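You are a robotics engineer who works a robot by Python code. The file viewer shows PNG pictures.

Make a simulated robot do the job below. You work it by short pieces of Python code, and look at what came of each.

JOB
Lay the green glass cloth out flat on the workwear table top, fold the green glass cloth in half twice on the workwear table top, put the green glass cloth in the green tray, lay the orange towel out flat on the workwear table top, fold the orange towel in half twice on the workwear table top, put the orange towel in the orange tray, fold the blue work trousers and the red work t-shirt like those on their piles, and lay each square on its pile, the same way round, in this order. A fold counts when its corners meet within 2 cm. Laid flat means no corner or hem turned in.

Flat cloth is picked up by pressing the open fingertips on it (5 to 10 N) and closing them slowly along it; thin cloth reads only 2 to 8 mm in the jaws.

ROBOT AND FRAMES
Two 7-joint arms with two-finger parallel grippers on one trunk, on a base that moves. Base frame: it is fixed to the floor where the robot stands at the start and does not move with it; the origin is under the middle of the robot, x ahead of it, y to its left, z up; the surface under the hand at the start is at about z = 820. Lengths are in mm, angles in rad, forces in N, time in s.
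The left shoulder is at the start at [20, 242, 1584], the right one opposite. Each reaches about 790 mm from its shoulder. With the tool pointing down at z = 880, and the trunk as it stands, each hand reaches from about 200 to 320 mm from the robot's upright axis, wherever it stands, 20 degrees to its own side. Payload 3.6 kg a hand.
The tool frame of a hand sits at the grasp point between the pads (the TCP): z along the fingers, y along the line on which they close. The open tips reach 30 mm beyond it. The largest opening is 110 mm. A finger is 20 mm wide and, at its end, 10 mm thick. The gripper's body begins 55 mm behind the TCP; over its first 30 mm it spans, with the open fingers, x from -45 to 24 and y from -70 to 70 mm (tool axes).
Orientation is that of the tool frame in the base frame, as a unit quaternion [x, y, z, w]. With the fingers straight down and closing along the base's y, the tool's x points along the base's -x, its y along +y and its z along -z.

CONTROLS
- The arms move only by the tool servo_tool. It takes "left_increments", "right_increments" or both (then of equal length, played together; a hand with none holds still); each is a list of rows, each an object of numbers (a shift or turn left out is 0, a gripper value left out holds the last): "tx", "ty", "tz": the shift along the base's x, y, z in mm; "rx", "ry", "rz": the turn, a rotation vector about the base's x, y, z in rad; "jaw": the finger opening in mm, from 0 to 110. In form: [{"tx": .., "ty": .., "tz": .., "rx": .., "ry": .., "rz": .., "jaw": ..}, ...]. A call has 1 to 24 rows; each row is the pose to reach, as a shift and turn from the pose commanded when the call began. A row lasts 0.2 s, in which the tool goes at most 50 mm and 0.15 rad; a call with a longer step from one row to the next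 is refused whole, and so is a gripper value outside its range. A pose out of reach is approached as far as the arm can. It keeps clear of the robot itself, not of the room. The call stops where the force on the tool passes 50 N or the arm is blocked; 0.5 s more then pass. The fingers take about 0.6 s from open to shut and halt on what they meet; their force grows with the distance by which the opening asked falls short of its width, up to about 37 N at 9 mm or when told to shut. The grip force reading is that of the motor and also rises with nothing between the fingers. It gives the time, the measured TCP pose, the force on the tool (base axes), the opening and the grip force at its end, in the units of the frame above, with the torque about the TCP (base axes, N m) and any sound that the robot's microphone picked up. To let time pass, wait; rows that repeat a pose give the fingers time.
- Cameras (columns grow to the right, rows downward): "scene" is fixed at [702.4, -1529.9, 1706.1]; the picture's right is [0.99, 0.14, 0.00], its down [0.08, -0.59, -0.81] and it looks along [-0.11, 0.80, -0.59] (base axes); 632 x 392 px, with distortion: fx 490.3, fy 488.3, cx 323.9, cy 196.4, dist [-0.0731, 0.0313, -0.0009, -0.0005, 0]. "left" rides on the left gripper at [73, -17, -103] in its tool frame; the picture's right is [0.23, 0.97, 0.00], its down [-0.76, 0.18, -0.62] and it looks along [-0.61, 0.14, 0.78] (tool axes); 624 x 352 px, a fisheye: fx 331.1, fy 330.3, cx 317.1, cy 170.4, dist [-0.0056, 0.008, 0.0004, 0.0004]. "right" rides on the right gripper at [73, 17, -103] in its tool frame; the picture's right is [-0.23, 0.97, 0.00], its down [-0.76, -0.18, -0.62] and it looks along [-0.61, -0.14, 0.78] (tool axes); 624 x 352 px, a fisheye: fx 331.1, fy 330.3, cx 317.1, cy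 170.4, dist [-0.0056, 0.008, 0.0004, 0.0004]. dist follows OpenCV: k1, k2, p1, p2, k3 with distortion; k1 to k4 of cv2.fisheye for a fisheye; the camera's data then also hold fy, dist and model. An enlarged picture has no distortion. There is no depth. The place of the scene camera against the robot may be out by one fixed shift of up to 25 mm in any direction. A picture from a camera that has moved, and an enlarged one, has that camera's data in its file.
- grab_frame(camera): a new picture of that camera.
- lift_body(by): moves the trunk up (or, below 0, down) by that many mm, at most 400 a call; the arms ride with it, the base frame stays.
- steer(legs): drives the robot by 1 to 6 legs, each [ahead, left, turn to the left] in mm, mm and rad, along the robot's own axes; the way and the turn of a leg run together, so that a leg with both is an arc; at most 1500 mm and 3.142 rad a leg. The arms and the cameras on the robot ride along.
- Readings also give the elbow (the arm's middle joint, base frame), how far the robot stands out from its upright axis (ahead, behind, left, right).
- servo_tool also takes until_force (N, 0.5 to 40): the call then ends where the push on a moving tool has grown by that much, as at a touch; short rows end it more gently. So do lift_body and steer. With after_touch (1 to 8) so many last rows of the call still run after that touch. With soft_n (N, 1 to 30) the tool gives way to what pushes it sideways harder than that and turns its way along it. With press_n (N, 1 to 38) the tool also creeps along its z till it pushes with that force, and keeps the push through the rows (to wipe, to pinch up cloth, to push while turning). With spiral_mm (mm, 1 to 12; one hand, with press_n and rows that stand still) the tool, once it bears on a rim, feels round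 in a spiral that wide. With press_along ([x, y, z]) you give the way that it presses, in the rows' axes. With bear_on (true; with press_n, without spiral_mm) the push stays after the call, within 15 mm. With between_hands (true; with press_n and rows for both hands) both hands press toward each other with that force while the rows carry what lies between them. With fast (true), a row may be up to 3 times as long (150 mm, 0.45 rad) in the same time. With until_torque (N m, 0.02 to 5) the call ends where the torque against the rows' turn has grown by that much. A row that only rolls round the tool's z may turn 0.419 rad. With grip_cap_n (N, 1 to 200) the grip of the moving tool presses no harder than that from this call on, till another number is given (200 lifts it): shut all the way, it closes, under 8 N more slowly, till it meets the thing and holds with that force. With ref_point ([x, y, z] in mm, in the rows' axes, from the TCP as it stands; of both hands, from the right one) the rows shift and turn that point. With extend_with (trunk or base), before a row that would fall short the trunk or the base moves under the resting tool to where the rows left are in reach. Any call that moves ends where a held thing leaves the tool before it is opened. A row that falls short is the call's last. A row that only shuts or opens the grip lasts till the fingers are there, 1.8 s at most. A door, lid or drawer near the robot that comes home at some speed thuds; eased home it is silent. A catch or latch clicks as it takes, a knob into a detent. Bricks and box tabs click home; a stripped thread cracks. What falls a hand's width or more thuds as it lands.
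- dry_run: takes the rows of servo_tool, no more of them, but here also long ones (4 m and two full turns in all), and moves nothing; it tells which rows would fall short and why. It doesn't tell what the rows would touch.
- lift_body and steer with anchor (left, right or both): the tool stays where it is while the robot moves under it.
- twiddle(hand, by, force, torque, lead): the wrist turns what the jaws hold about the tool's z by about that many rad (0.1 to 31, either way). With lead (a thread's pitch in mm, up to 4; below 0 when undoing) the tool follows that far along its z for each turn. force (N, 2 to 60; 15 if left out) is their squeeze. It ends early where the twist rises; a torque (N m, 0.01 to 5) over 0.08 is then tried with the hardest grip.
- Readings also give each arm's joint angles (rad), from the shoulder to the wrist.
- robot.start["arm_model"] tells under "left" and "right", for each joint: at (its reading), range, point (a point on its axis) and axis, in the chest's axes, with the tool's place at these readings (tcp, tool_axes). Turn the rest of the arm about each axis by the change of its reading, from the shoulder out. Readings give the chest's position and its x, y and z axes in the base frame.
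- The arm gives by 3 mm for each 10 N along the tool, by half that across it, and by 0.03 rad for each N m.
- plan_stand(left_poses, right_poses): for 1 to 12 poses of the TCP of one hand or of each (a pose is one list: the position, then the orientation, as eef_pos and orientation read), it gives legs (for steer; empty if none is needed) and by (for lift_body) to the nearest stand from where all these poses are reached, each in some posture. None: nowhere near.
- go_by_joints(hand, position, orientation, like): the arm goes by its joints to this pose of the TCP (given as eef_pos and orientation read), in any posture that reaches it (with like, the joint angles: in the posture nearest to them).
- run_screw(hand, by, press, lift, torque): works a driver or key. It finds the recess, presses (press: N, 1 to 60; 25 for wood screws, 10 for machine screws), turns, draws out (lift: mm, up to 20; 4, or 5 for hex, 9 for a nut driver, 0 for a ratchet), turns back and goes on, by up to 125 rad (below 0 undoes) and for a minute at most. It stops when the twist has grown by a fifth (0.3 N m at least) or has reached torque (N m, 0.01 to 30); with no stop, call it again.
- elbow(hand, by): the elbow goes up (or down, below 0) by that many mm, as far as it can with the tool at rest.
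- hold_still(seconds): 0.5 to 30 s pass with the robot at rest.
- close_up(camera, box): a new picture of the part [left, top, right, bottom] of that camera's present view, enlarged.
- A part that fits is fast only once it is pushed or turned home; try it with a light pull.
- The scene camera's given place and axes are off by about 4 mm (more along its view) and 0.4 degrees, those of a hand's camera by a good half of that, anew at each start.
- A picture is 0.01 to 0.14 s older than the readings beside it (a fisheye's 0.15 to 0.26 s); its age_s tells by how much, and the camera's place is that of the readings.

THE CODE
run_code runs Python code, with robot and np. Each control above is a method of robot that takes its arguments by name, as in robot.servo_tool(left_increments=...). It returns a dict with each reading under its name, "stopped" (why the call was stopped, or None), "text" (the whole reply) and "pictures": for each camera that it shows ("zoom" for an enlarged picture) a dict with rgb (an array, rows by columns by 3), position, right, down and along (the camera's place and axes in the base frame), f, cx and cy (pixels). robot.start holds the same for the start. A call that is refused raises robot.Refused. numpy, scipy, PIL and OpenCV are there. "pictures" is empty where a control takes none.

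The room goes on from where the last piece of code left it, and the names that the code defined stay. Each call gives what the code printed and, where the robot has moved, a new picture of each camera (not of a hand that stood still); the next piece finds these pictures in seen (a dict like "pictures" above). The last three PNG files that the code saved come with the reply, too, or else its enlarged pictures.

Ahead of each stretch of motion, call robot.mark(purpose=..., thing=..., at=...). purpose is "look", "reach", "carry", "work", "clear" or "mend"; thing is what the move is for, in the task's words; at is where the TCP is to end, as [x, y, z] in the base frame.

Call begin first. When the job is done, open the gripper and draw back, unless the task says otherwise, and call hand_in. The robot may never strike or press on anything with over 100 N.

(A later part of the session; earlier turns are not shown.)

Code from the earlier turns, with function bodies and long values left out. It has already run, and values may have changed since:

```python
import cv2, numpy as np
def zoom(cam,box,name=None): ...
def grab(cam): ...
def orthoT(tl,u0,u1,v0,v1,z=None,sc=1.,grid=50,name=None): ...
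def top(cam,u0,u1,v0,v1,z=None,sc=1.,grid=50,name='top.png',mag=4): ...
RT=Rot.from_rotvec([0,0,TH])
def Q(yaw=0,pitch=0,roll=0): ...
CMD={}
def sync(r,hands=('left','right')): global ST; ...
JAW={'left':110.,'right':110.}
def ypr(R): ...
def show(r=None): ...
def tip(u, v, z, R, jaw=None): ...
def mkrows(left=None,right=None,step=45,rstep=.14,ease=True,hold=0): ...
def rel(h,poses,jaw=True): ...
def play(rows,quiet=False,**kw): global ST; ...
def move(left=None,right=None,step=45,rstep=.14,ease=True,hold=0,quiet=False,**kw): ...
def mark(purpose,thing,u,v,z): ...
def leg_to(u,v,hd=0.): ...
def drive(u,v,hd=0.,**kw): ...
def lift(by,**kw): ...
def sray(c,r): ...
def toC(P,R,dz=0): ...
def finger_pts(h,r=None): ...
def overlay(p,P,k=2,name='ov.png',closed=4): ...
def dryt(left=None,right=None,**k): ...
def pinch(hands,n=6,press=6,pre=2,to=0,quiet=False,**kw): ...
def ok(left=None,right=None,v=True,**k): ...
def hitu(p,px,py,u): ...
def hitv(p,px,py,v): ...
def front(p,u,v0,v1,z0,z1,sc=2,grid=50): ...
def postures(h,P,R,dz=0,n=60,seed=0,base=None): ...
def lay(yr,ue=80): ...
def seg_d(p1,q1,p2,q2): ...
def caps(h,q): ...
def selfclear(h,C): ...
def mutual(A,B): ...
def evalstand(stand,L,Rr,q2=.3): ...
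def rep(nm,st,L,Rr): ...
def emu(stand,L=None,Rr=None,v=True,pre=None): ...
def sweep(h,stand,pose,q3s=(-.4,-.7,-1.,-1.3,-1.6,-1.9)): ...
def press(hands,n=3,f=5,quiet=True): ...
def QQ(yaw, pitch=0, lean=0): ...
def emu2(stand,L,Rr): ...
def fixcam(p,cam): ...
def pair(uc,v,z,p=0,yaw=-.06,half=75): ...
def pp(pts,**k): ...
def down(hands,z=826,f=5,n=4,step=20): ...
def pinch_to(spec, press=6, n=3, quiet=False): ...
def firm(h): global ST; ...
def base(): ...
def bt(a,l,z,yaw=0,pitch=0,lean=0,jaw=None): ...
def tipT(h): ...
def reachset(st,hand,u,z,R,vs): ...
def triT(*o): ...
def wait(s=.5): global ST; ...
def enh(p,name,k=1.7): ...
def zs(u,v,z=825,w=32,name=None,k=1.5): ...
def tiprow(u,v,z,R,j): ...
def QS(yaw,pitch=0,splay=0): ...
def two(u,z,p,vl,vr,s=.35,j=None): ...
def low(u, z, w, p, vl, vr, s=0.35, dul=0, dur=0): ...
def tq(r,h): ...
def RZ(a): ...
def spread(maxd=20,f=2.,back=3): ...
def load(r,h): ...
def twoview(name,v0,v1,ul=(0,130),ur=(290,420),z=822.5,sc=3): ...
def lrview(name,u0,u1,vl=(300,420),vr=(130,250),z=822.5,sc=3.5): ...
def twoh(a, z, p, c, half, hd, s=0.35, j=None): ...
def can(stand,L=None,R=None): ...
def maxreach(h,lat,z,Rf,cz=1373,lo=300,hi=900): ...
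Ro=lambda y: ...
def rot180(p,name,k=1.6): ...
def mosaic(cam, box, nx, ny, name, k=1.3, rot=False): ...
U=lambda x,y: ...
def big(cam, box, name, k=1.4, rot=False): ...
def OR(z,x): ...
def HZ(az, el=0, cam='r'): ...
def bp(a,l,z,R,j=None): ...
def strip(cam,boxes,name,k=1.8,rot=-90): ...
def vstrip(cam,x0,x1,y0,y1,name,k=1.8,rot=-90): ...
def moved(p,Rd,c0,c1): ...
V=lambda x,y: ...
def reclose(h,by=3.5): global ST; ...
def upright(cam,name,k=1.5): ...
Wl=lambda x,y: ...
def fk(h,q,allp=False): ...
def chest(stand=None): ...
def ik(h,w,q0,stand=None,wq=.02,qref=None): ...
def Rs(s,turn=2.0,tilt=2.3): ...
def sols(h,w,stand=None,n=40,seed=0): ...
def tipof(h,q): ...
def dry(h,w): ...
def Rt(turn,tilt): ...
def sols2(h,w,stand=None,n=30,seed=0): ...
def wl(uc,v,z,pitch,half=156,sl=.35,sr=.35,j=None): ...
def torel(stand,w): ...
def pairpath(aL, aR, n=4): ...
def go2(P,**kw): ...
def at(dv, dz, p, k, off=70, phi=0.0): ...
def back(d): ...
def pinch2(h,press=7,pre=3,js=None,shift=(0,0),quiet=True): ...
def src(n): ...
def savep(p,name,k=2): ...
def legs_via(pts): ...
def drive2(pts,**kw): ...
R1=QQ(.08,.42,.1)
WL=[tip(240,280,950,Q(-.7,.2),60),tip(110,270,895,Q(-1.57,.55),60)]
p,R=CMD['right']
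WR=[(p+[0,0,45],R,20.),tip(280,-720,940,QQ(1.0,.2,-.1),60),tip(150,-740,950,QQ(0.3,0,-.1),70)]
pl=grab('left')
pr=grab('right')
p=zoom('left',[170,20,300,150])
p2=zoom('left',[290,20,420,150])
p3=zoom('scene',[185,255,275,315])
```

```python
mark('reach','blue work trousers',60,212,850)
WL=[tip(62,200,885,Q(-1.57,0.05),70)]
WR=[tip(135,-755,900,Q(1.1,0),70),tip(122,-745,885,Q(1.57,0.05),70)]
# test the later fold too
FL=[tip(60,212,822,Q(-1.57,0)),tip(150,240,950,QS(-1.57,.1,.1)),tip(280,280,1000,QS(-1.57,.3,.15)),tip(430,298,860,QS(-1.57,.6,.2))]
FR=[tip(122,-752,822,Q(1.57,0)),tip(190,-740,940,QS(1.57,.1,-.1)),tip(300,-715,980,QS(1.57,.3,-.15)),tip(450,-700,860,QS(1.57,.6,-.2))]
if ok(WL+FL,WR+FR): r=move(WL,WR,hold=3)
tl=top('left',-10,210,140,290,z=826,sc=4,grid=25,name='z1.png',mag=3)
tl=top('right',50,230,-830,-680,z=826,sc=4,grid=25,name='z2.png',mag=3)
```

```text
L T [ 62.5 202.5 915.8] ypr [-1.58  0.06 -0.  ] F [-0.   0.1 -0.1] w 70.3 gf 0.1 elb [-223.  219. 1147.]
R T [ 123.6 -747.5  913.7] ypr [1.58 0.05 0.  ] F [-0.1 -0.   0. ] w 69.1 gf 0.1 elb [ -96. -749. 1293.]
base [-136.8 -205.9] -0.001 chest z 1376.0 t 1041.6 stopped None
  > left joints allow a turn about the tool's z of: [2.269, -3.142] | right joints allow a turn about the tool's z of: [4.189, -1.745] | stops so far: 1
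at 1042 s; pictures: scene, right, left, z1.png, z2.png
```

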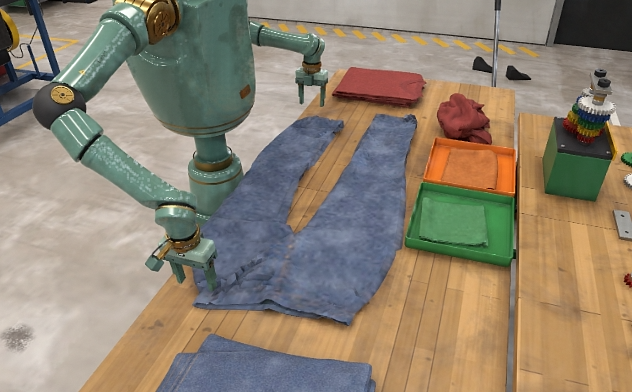

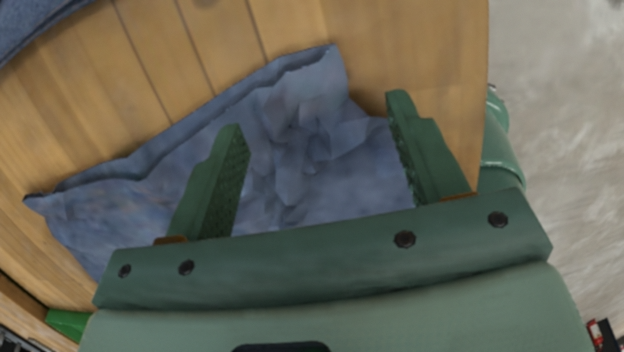

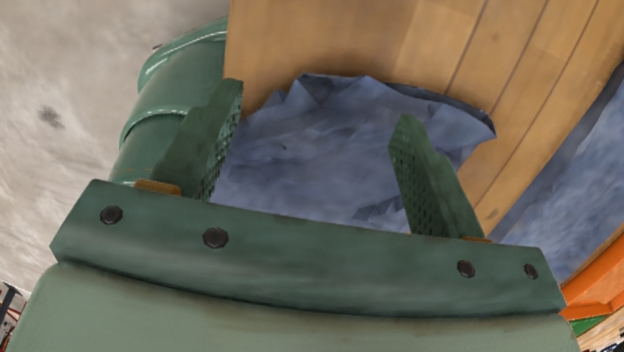

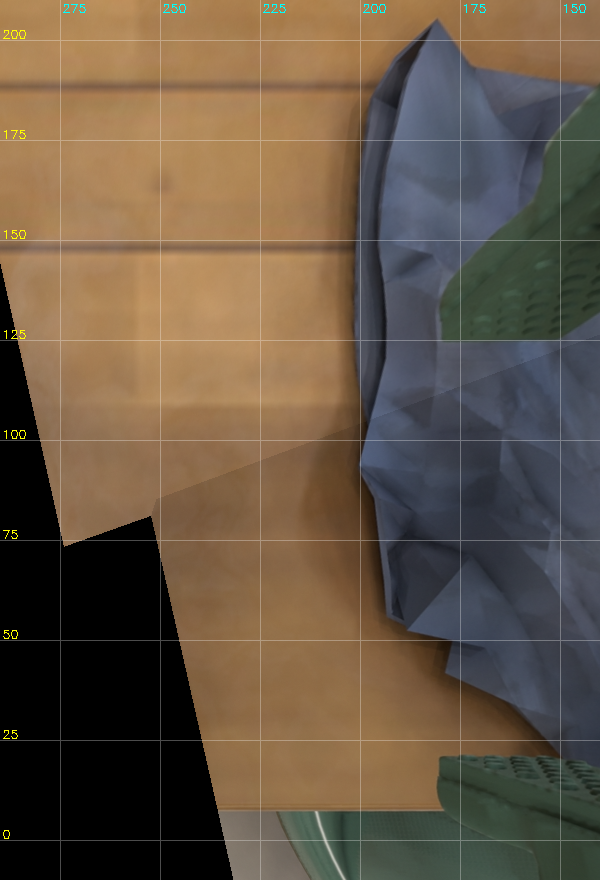

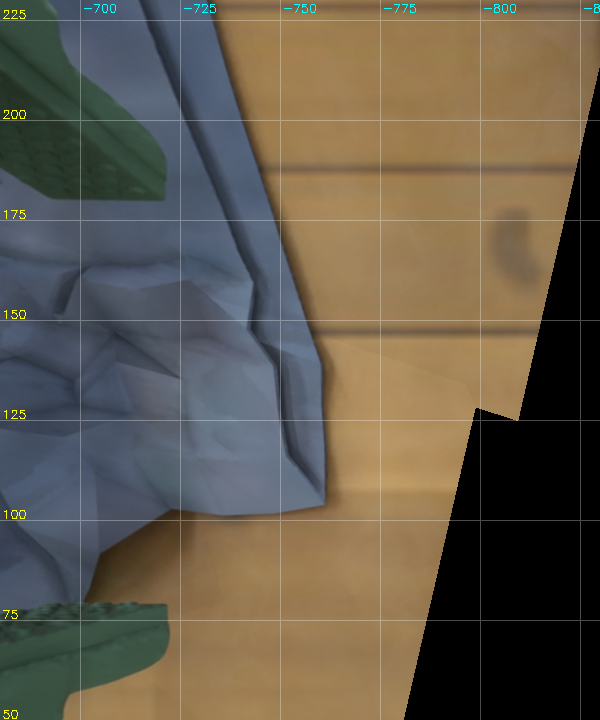

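```python
def pinchB(spec,press=7,pre=3,quiet=True):
    rows={}
    for h,sh in spec.items():
        p,R=CMD[h]; w=JAW[h]; js=[x for x in np.arange(w-10,13,-10)]+[0,0,0]; d=RT.apply([sh[0],sh[1],0.])
        rows[h]=[(p,R,w)]*pre+[(p+d*(1-j/w)+[0,0,.01*i],R,float(j)) for i,j in enumerate(js)]
    r=play(rows,quiet,press_n=press)
    for h in spec: print(load(r,h),'gf',r[h+'_gripper_force'])
    return r
RL=QS(-1.9,.04,0); RR=QS(1.57,.04,0)
WL=[tip(62,181,850,RL,44),tip(62,179,827,RL,44)]
WR=[tip(120,-746,850,RR,44),tip(120,-746,827,RR,44)]
if ok(WL,WR):
    r=move(WL,WR,step=30,quiet=True)
    r=pinchB({'left':(0,0),'right':(0,0)})
wait(.5)
p=zoom('left',[230,30,400,200]); rot180(p,'z1.png',1.9)
p=zoom('right',[230,30,400,200]); rot180(p,'z2.png',1.9)
```

```text
left: Fz -6.3 y-load 7 tipz 822.23 roll 0.046 w 5.3 gf 8.4
right: Fz -6.7 y-load -1 tipz 823.82 roll -0.039 w 7.6 gf 19.8
at 1051 s; pictures: scene, right, left, z1.png, z2.png
```

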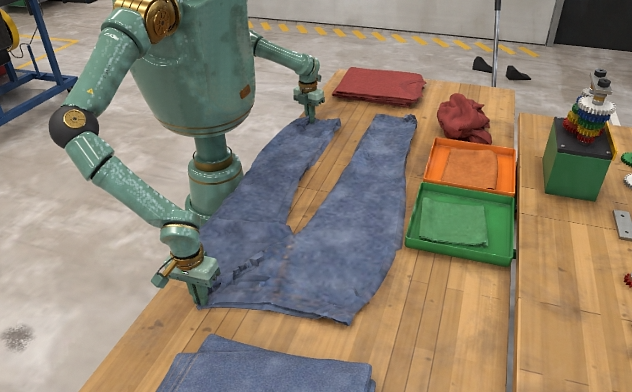

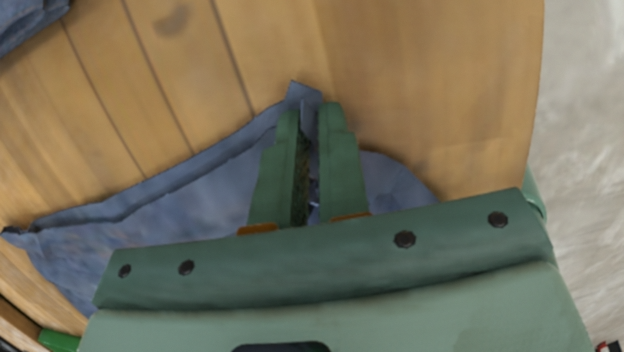

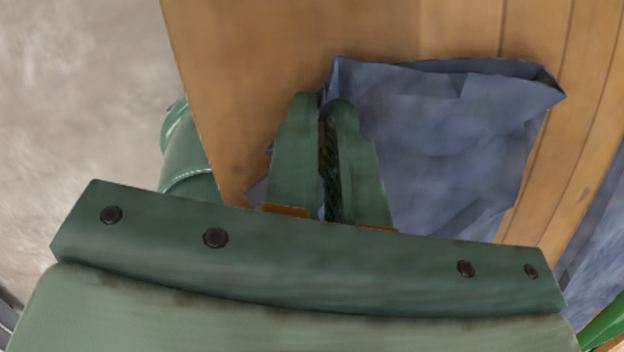

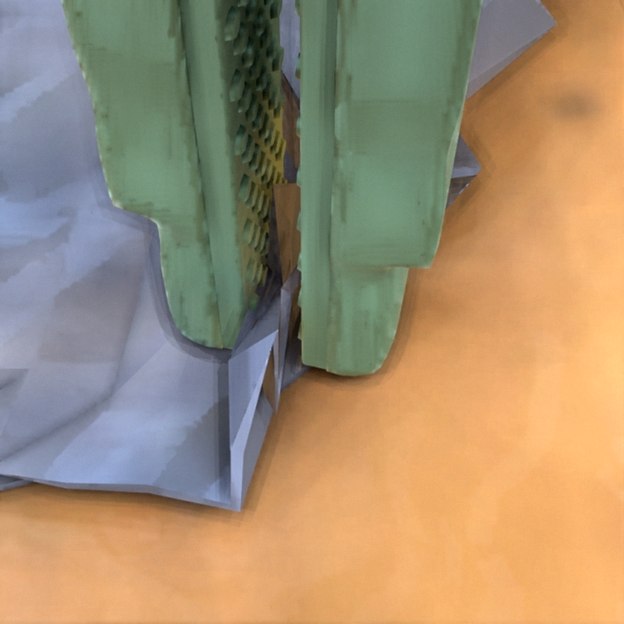

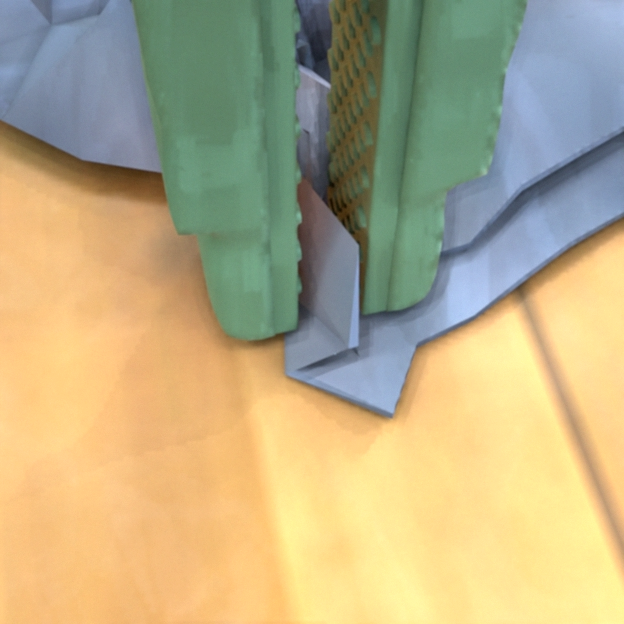

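```python
reclose('left')
mark('work','blue work trousers',130,280,990)
WL=[tip(62,190,860,QS(-1.8,.04,0)),tip(80,225,920,QS(-1.65,.04,.05)),tip(110,250,970,QS(-1.57,.04,.1))]
WR=[tip(120,-746,850,RR),tip(132,-738,890,QS(1.57,.04,-.05)),tip(165,-726,930,QS(1.57,.04,-.1))]
if ok(WL,WR):
    r=move(WL,WR,step=30,hold=2)
    print(np.linalg.norm(tipT('left')-tipT('right')))
```

```text
left 4.4 24.8
L T [108.1 246.9 996.6] ypr [-1.57 -0.1   0.03] F [ 0.5 -1.7 -1.4] w 4.4 gf 24.7 elb [-187.  264. 1174.]
R T [ 163.5 -722.8  957.5] ypr [ 1.57 -0.1  -0.04] F [ 0.5  2.2 -0.2] w 7.2 gf 17.8 elb [ -87. -746. 1300.]
base [-136.8 -205.9] -0.001 chest z 1374.0 t 1054.7 stopped None
  > left joints allow a turn about the tool's z of: [2.269, -4.363] | right joints allow a turn about the tool's z of: [3.84, -2.094] | stops so far: 1
978.3244604070326
at 1055 s; pictures: scene, right, left
```

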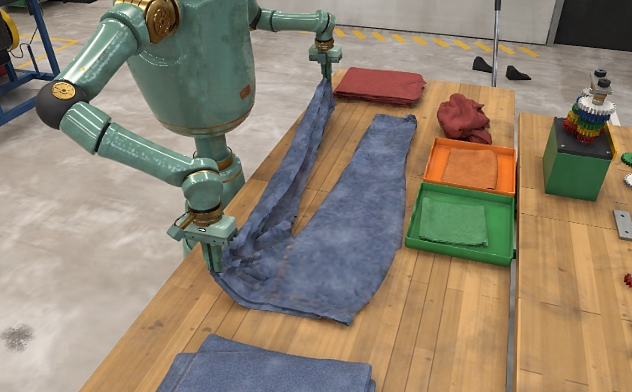

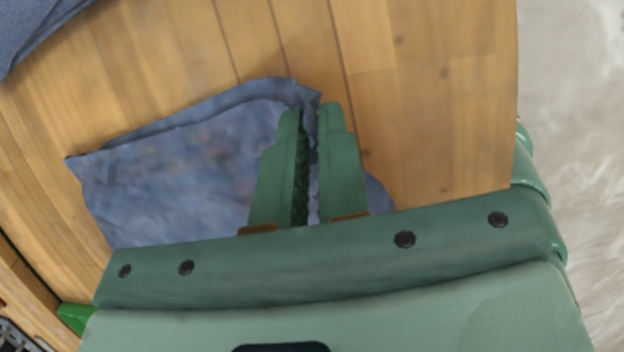

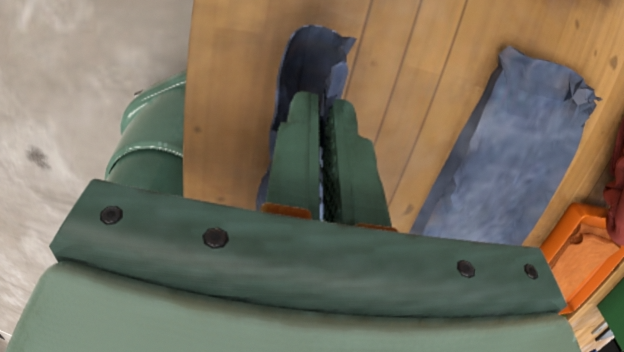

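```python
mark('work','blue work trousers',200,280,1080)
WL=[tip(150,266,1020,QS(-1.57,.1,.12)),tip(200,278,1060,QS(-1.57,.15,.15))]
WR=[tip(205,-718,960,QS(1.57,.1,-.12)),tip(255,-711,975,QS(1.57,.2,-.15))]
if ok(WL,WR):
    r=move(WL,WR,step=25,hold=2)
    print(np.linalg.norm(tipT('left')-tipT('right')))
p=zoom('scene',[200,60,420,330]); enh(p,'z1.png',1.6)
```

```text
L T [ 195.6  271.8 1087.3] ypr [-1.55 -0.14  0.14] F [ 0.  -3.5 -1.3] w 4.4 gf 24.9 elb [-111.  309. 1218.]
R T [ 249.  -705.2 1001.2] ypr [ 1.54 -0.15 -0.2 ] F [ 0.2  3.7 -0.9] w 7.2 gf 18.6 elb [ -62. -737. 1257.]
base [-136.8 -205.9] -0.001 chest z 1376.0 t 1057.7 stopped None
  > left joints allow a turn about the tool's z of: [2.443, -3.491] | right joints allow a turn about the tool's z of: [3.84, -2.269] | stops so far: 1
991.0435546806651
at 1058 s; pictures: scene, right, left, z1.png
```

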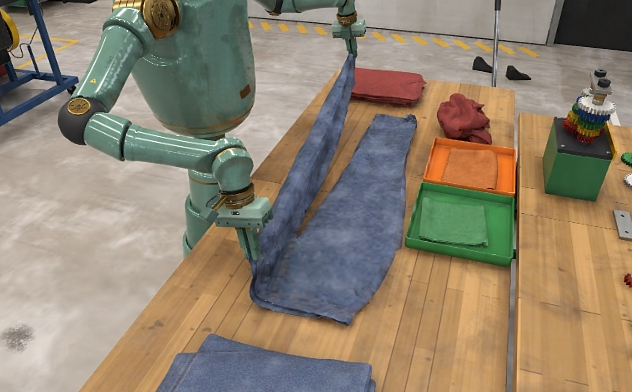

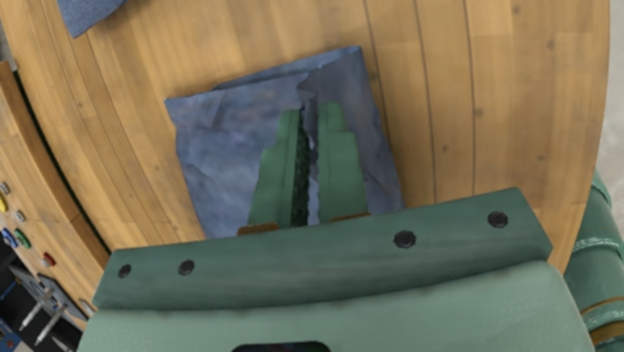

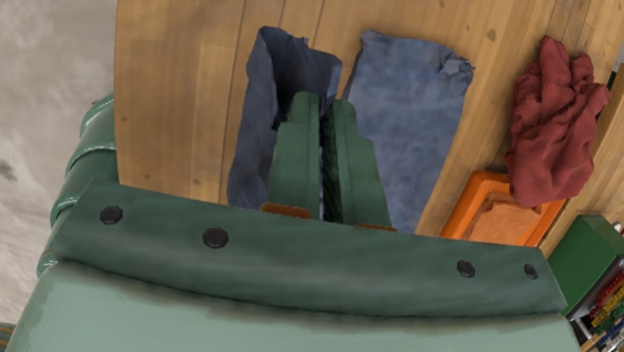

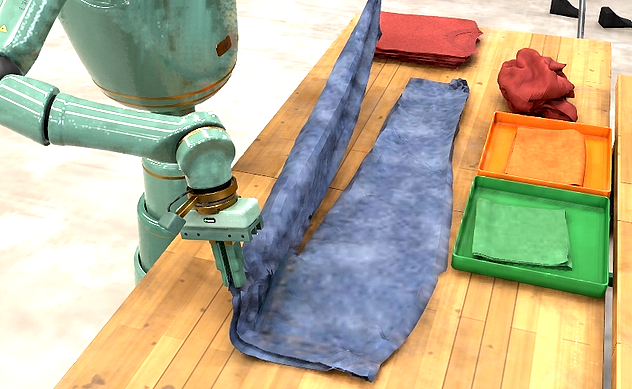

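```python
pl=zoom('left',[220,0,380,160]); enh(pl,'z1.png',2.2)
ps=zoom('scene',[310,45,390,150]); enh(ps,'z2.png',1.8)
pr=zoom('right',[250,20,430,200]); enh(pr,'z3.png',2.0)
```

```text
at 1059 s; pictures: z1.png, z2.png, z3.png
```

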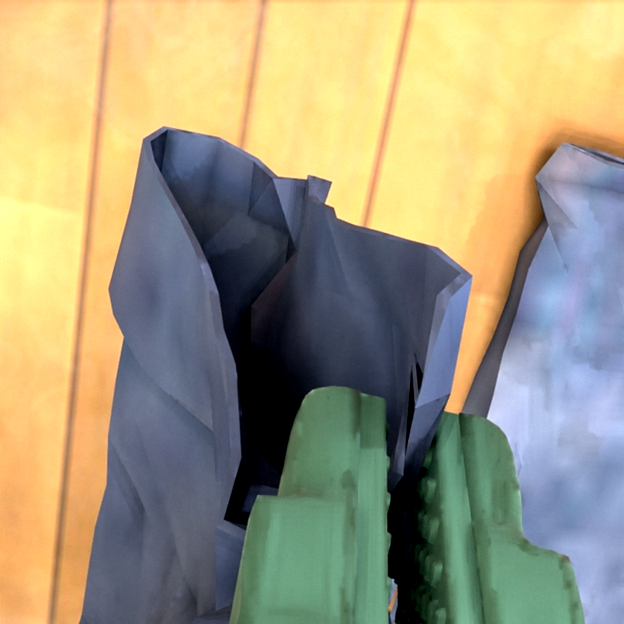

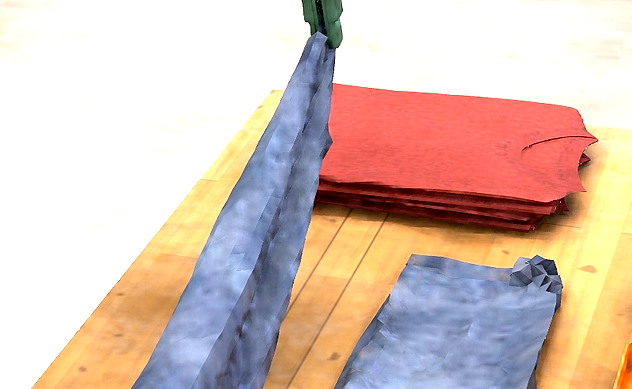

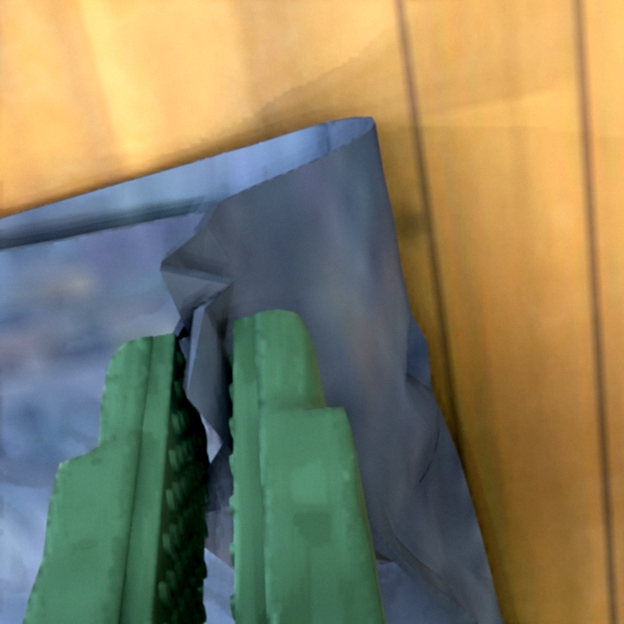

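```python
for nm,px in (('tab',(320,180)),('left',(150,135)),('right',(470,275))):
    print(nm,[hitv(pl,*px,v).round() for v in (270,285,300)])
print(triT((pl,470,275),(ps,332,142)))
tl=top('left',100,500,150,380,z=830,sc=2.5,grid=25,name='z1.png',mag=2)
```

```text
tab [array([230., 270., 745.]), array([213., 285., 858.]), array([196., 300., 972.])]
left [array([168., 270., 727.]), array([166., 285., 845.]), array([165., 300., 963.])]
right [array([259., 270., 867.]), array([235., 285., 950.]), array([ 210.,  300., 1032.])]
(array([217.8, 283. , 961.5]), array([13.9, 13.9]))
at 1059 s; pictures: z1.png
```

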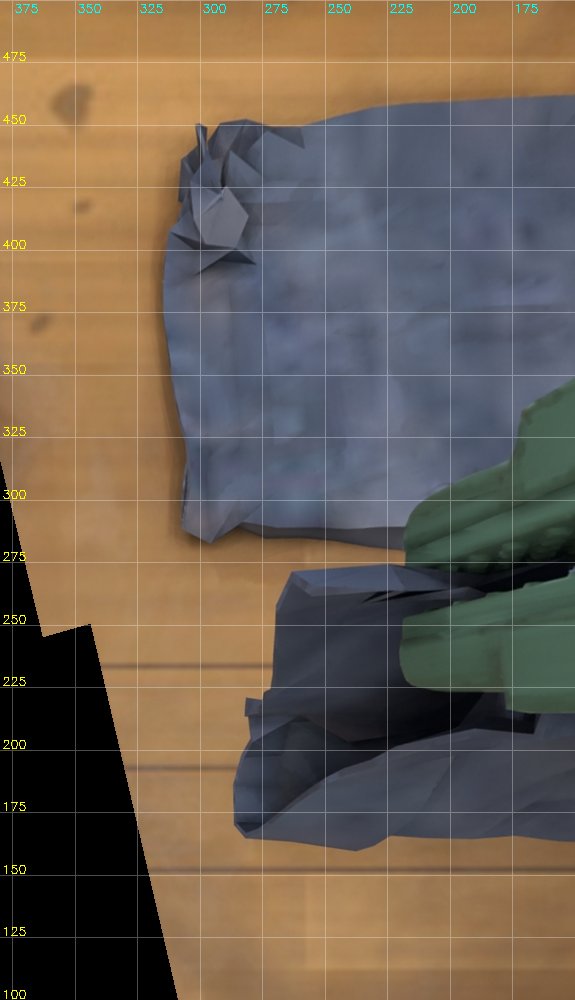

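```python
mark('work','blue work trousers',415,293,895)
WL=[tip(255,286,1005,QS(-1.57,.22,.17)),tip(290,291,950,QS(-1.57,.3,.18)),tip(345,293,915,QS(-1.57,.42,.2)),tip(405,294,880,QS(-1.57,.52,.2))]
WR=[tip(290,-709,972,QS(1.57,.25,-.16)),tip(330,-707,958,QS(1.57,.33,-.18)),tip(378,-705,928,QS(1.57,.45,-.2)),tip(420,-704,888,QS(1.57,.55,-.2))]
if ok(WL,WR):
    r=move(WL,WR,step=25,hold=2)
    print(np.linalg.norm(tipT('left')-tipT('right')))
p=zoom('scene',[260,90,440,330]); enh(p,'z1.png',1.6)
```

```text
L T [390.6 288.3 902.3] ypr [-1.47 -0.17  0.52] F [-0.8 -3.1 -1.1] w 4.3 gf 24.4 elb [  23.  198. 1138.]
R T [ 401.3 -696.7  909.6] ypr [ 1.47 -0.17 -0.56] F [-0.   2.9 -0.1] w 7.3 gf 18.0 elb [  31. -637. 1164.]
base [-136.9 -205.9] -0.001 chest z 1374.6 t 1061.8 stopped None
  > left joints allow a turn about the tool's z of: [2.094, -6.283] | right joints allow a turn about the tool's z of: [6.283, -2.269] | stops so far: 1
996.7740159753237
at 1062 s; pictures: scene, right, left, z1.png
```

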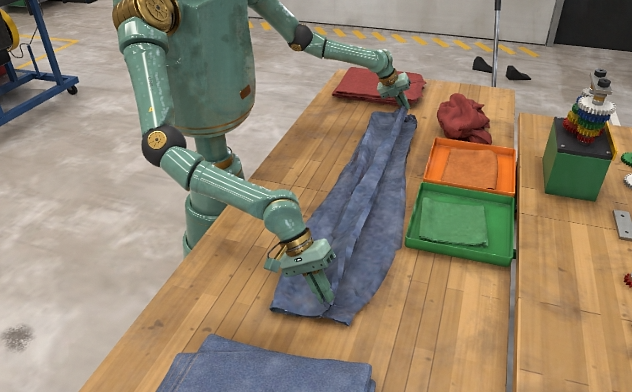

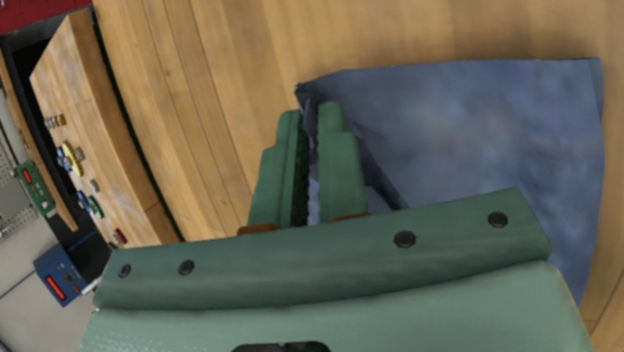

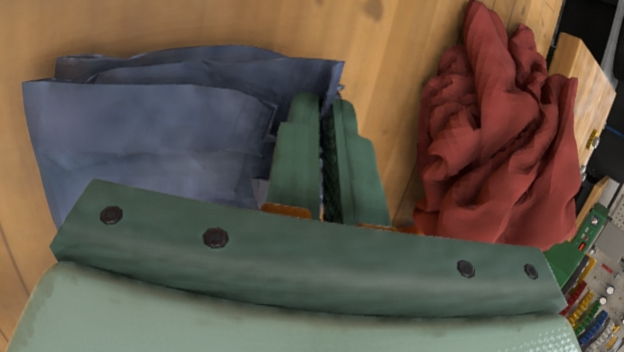

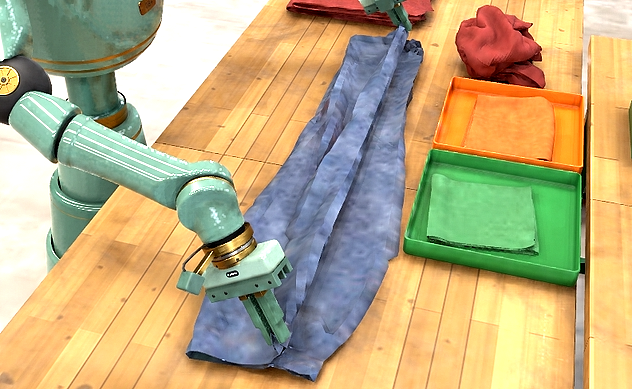

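```python
pl=zoom('left',[170,10,370,210]); enh(pl,'z2.png',2.0)
pl2=zoom('left',[10,10,210,210]); enh(pl2,'z3.png',2.0)
tl=top('scene',150,560,-800,400,z=835,sc=1.2,name='z1.png')
```

```text
at 1062 s; pictures: z2.png, z3.png, z1.png
```

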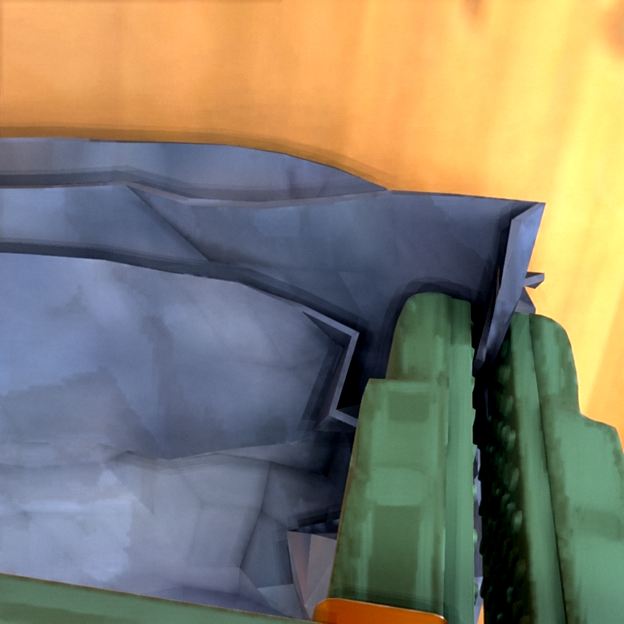

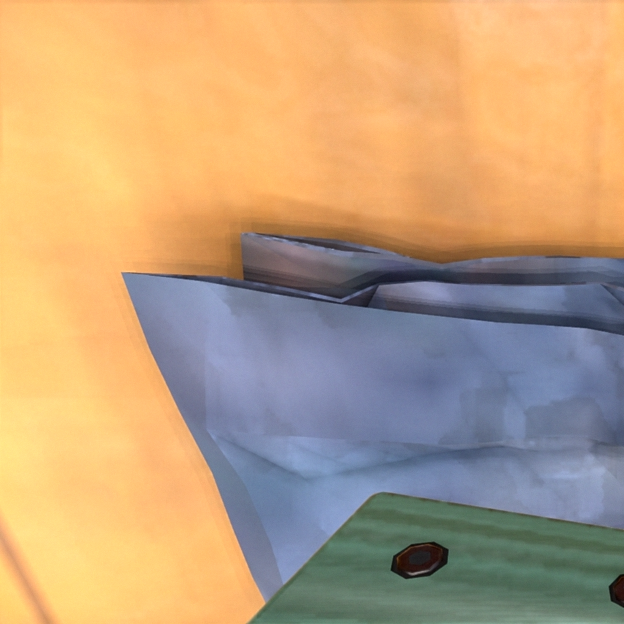

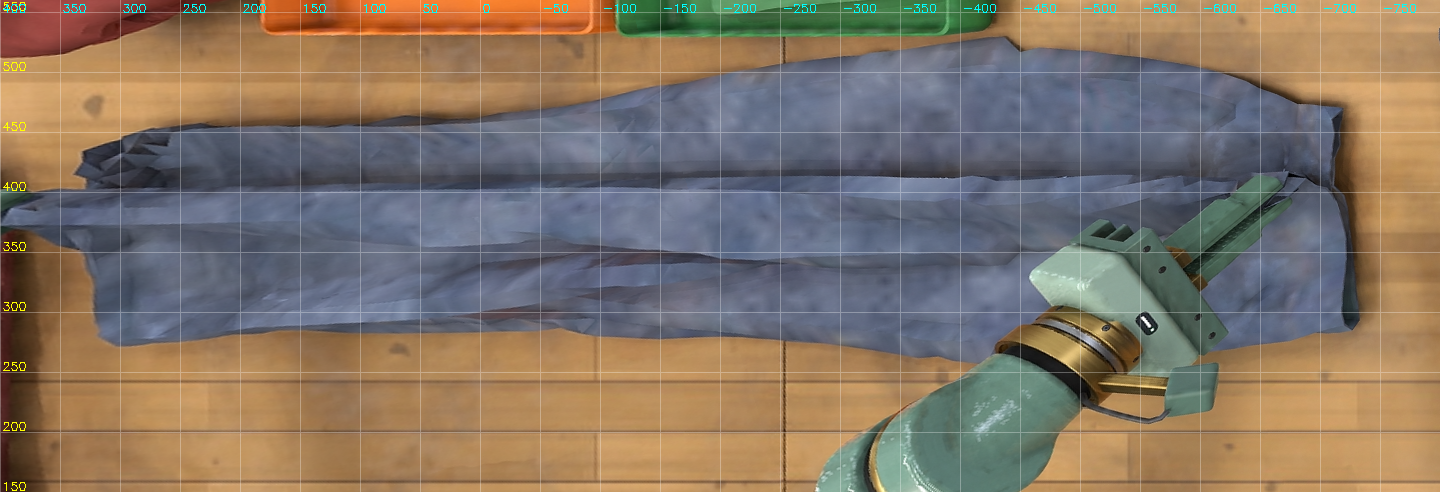

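```python
mark('work','blue work trousers',425,290,875)
WL=[tip(428,293,862,QS(-1.57,.56,.2)),tip(441,292,850,QS(-1.57,.58,.2))]
WR=[tip(442,-703,860,QS(1.57,.6,-.2)),tip(456,-701,840,QS(1.57,.62,-.2))]
if ok(WL,WR):
    r=move(WL,WR,step=15,hold=2)
    print(tipT('left'),tipT('right'))
pl=zoom('left',[200,20,400,220]); enh(pl,'z2.png',2.0)
pr=zoom('right',[220,20,420,220]); enh(pr,'z3.png',2.0)
tl=top('scene',150,560,-800,400,z=835,sc=1.2,name='z1.png')
```

```text
L T [423.3 286.1 872. ] ypr [-1.47 -0.17  0.57] F [-1.  -1.9 -1.5] w 4.3 gf 24.7 elb [  75.  167. 1154.]
R T [ 437.7 -695.9  861.3] ypr [ 1.45 -0.16 -0.63] F [-1.3  3.5  2.4] w 7.3 gf 18.9 elb [ 107. -567. 1176.]
base [-136.9 -205.9] -0.001 chest z 1374.6 t 1063.8 stopped None
  > left joints allow a turn about the tool's z of: [1.745, -5.934] | right joints allow a turn about the tool's z of: [5.061, -1.396] | stops so far: 1
[439.08 292.   847.17] [ 454.72 -701.88  837.35]
at 1064 s; pictures: scene, right, left, z2.png, z3.png, z1.png
```

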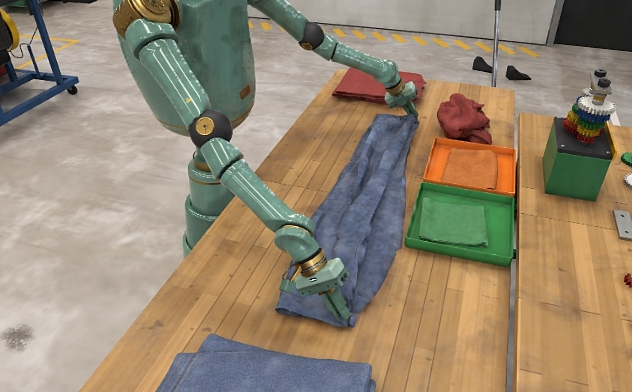

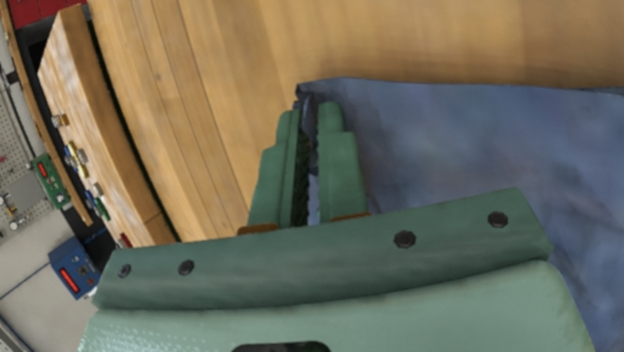

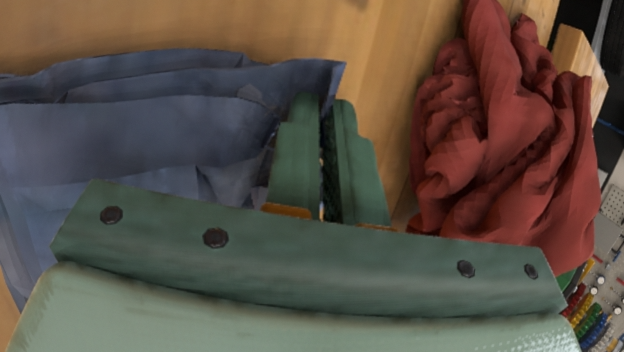

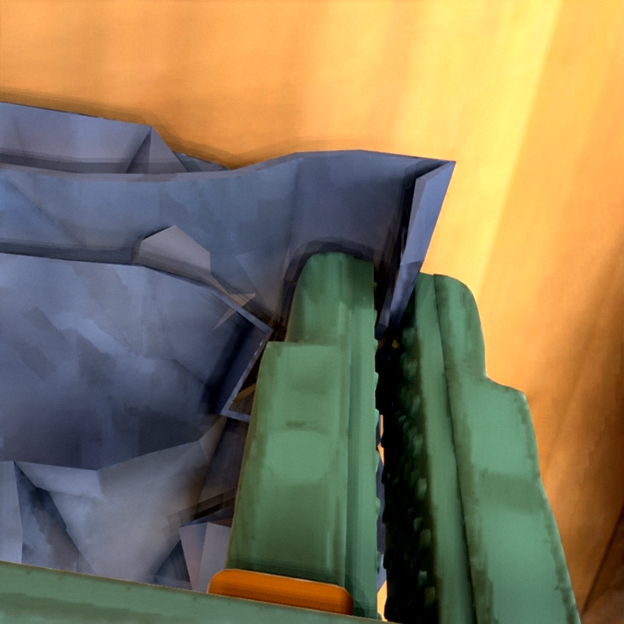

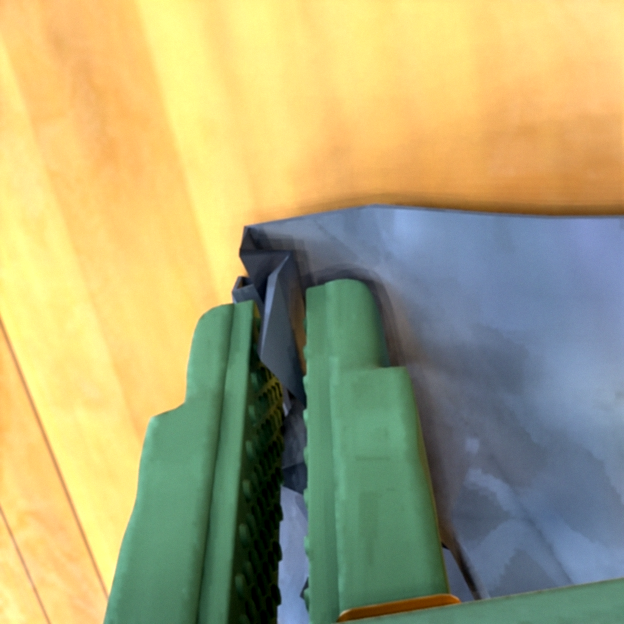

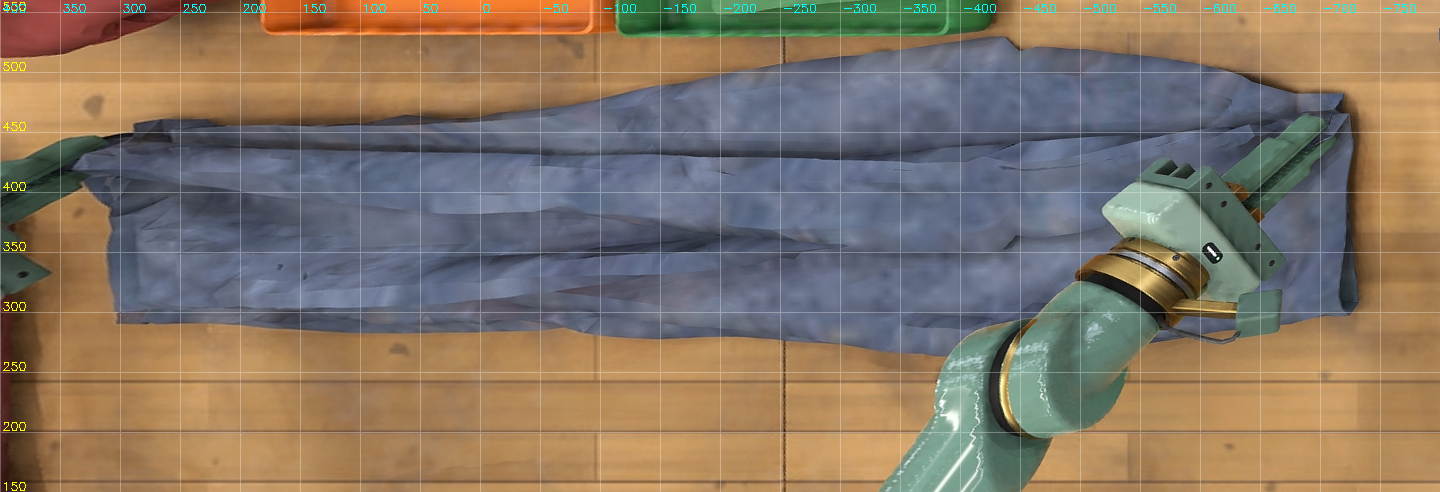

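```python
mark('clear','blue work trousers',400,100,970)
RL=CMD['left'][1]; RR=CMD['right'][1]
WL=[tip(449,292,858,RL,24),tip(456,290,872,RL,28),tip(440,270,920,RL,40),tip(400,120,960,QS(-1.57,.3,0),70),tip(390,20,960,QS(-1.57,.2,0),70)]
WR=[tip(464,-701,848,RR,24),tip(472,-699,862,RR,28),tip(455,-685,910,RR,40),tip(410,-560,960,QS(1.57,.3,0),70),tip(400,-440,960,QS(1.57,.2,0),70)]
if ok(WL,WR):
    r=move(WL[:2],WR[:2],step=10,quiet=True)
    r=move(WL[2:],WR[2:],hold=3)
tl=top('scene',150,560,-800,400,z=835,sc=1.2,name='z1.png')
```

```text
L T [383.1  21.3 987. ] ypr [-1.57 -0.    0.19] F [-0.2 -0.1  0.7] w 70.6 gf 0.2 elb [  70.   81. 1120.]
R T [ 392.6 -439.3  987.5] ypr [ 1.57 -0.   -0.2 ] F [-0.2 -0.4  1.3] w 70.1 gf 0.1 elb [  92. -566. 1164.]
base [-136.8 -205.9] -0.001 chest z 1375.3 t 1068.3 stopped None
  > left joints allow a turn about the tool's z of: [2.618, -2.094] | right joints allow a turn about the tool's z of: [4.189, -2.618] | stops so far: 1
at 1068 s; pictures: scene, right, left, z1.png
```

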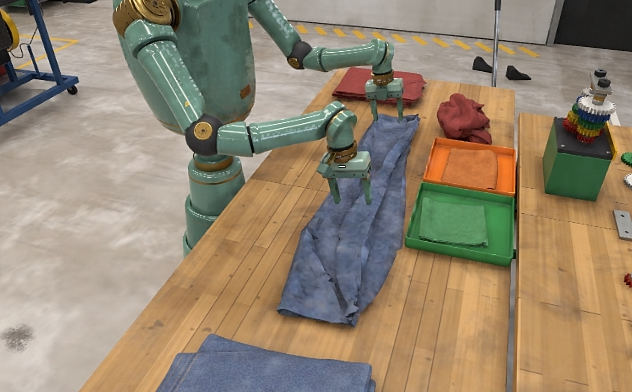

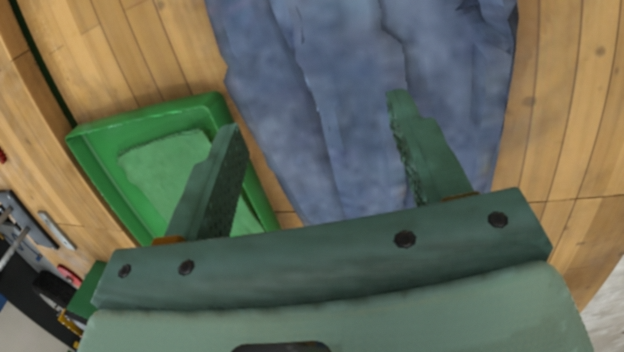

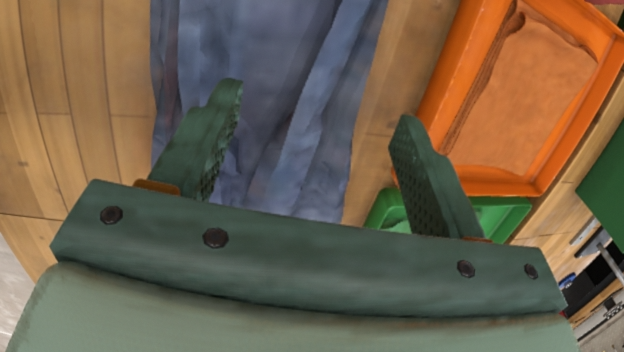

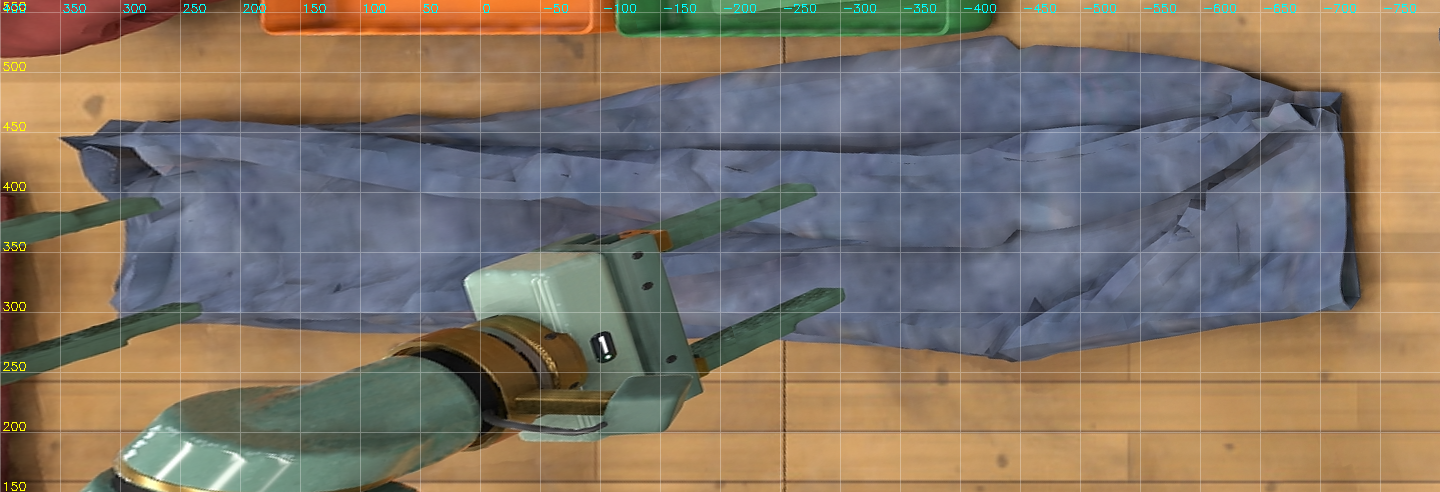

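```python
tl=top('right',250,550,-560,-300,z=840,sc=3,grid=25,name='z1.png',mag=3)
tl=top('left',250,550,-150,150,z=840,sc=3,grid=25,name='z2.png',mag=3)
p=zoom('scene',[285,205,385,267]); enh(p,'z3.png',1.8)
```

```text
at 1068 s; pictures: z1.png, z2.png, z3.png
```

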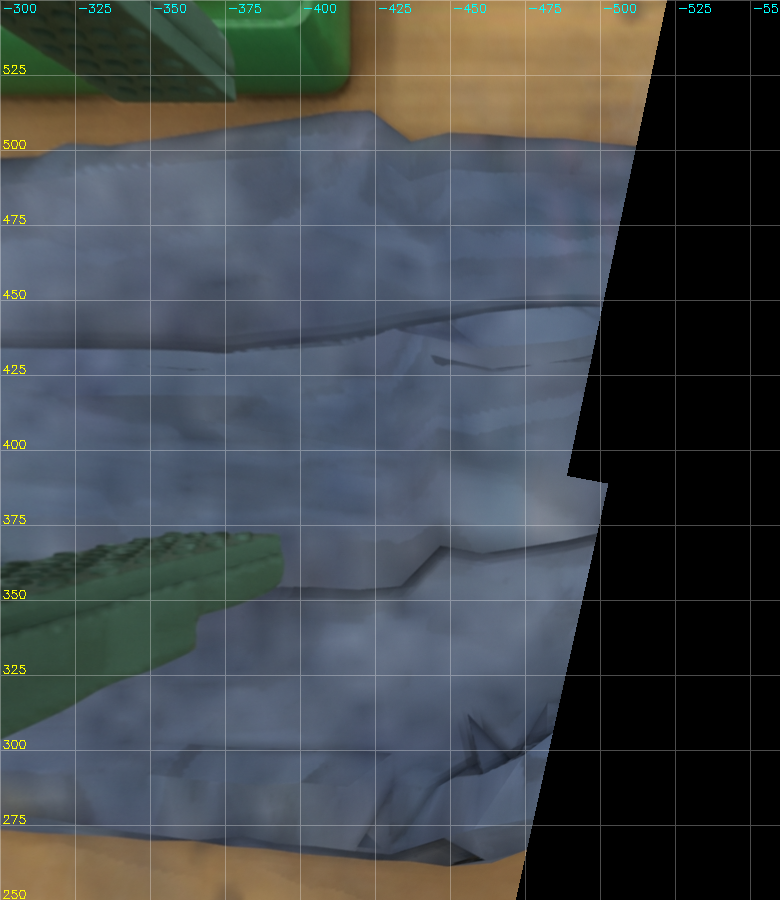

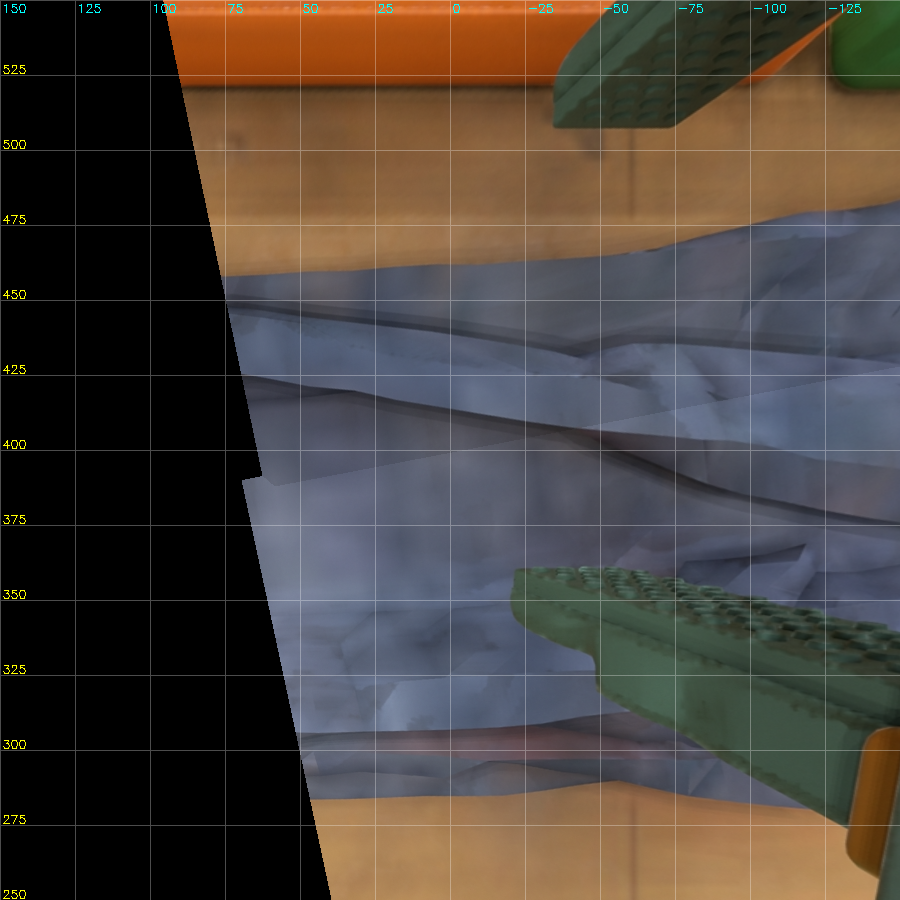

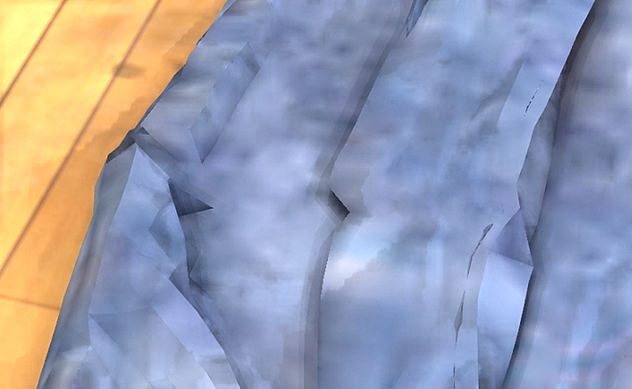

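```python
pr=zoom('right',[340,0,460,120]); print(triT((p,331,190),(grab('right'),404,44)))
RR=QS(1.57,.08,0)
mark('work','blue work trousers',367,-416,860)
WR=[tip(367,-418,870,RR,38),tip(367,-416,840,RR,38)]
if ok(None,WR):
    r=move(None,WR,step=30,quiet=True)
    r=pinch2('right',press=4,pre=4,shift=(-17,0))
wait(.5)
p=zoom('right',[220,20,420,220]); enh(p,'z2.png',1.9)
```

```text
(array([ 354.8, -425.3,  825.5]), array([0.6, 0.6]))
!! right off by 5.7 0.001
right: Fz -2.1 y-load -16 tipz 825.59 roll -0.079 w 0.0 gf 6.0
at 1072 s; pictures: scene, right, z2.png
```

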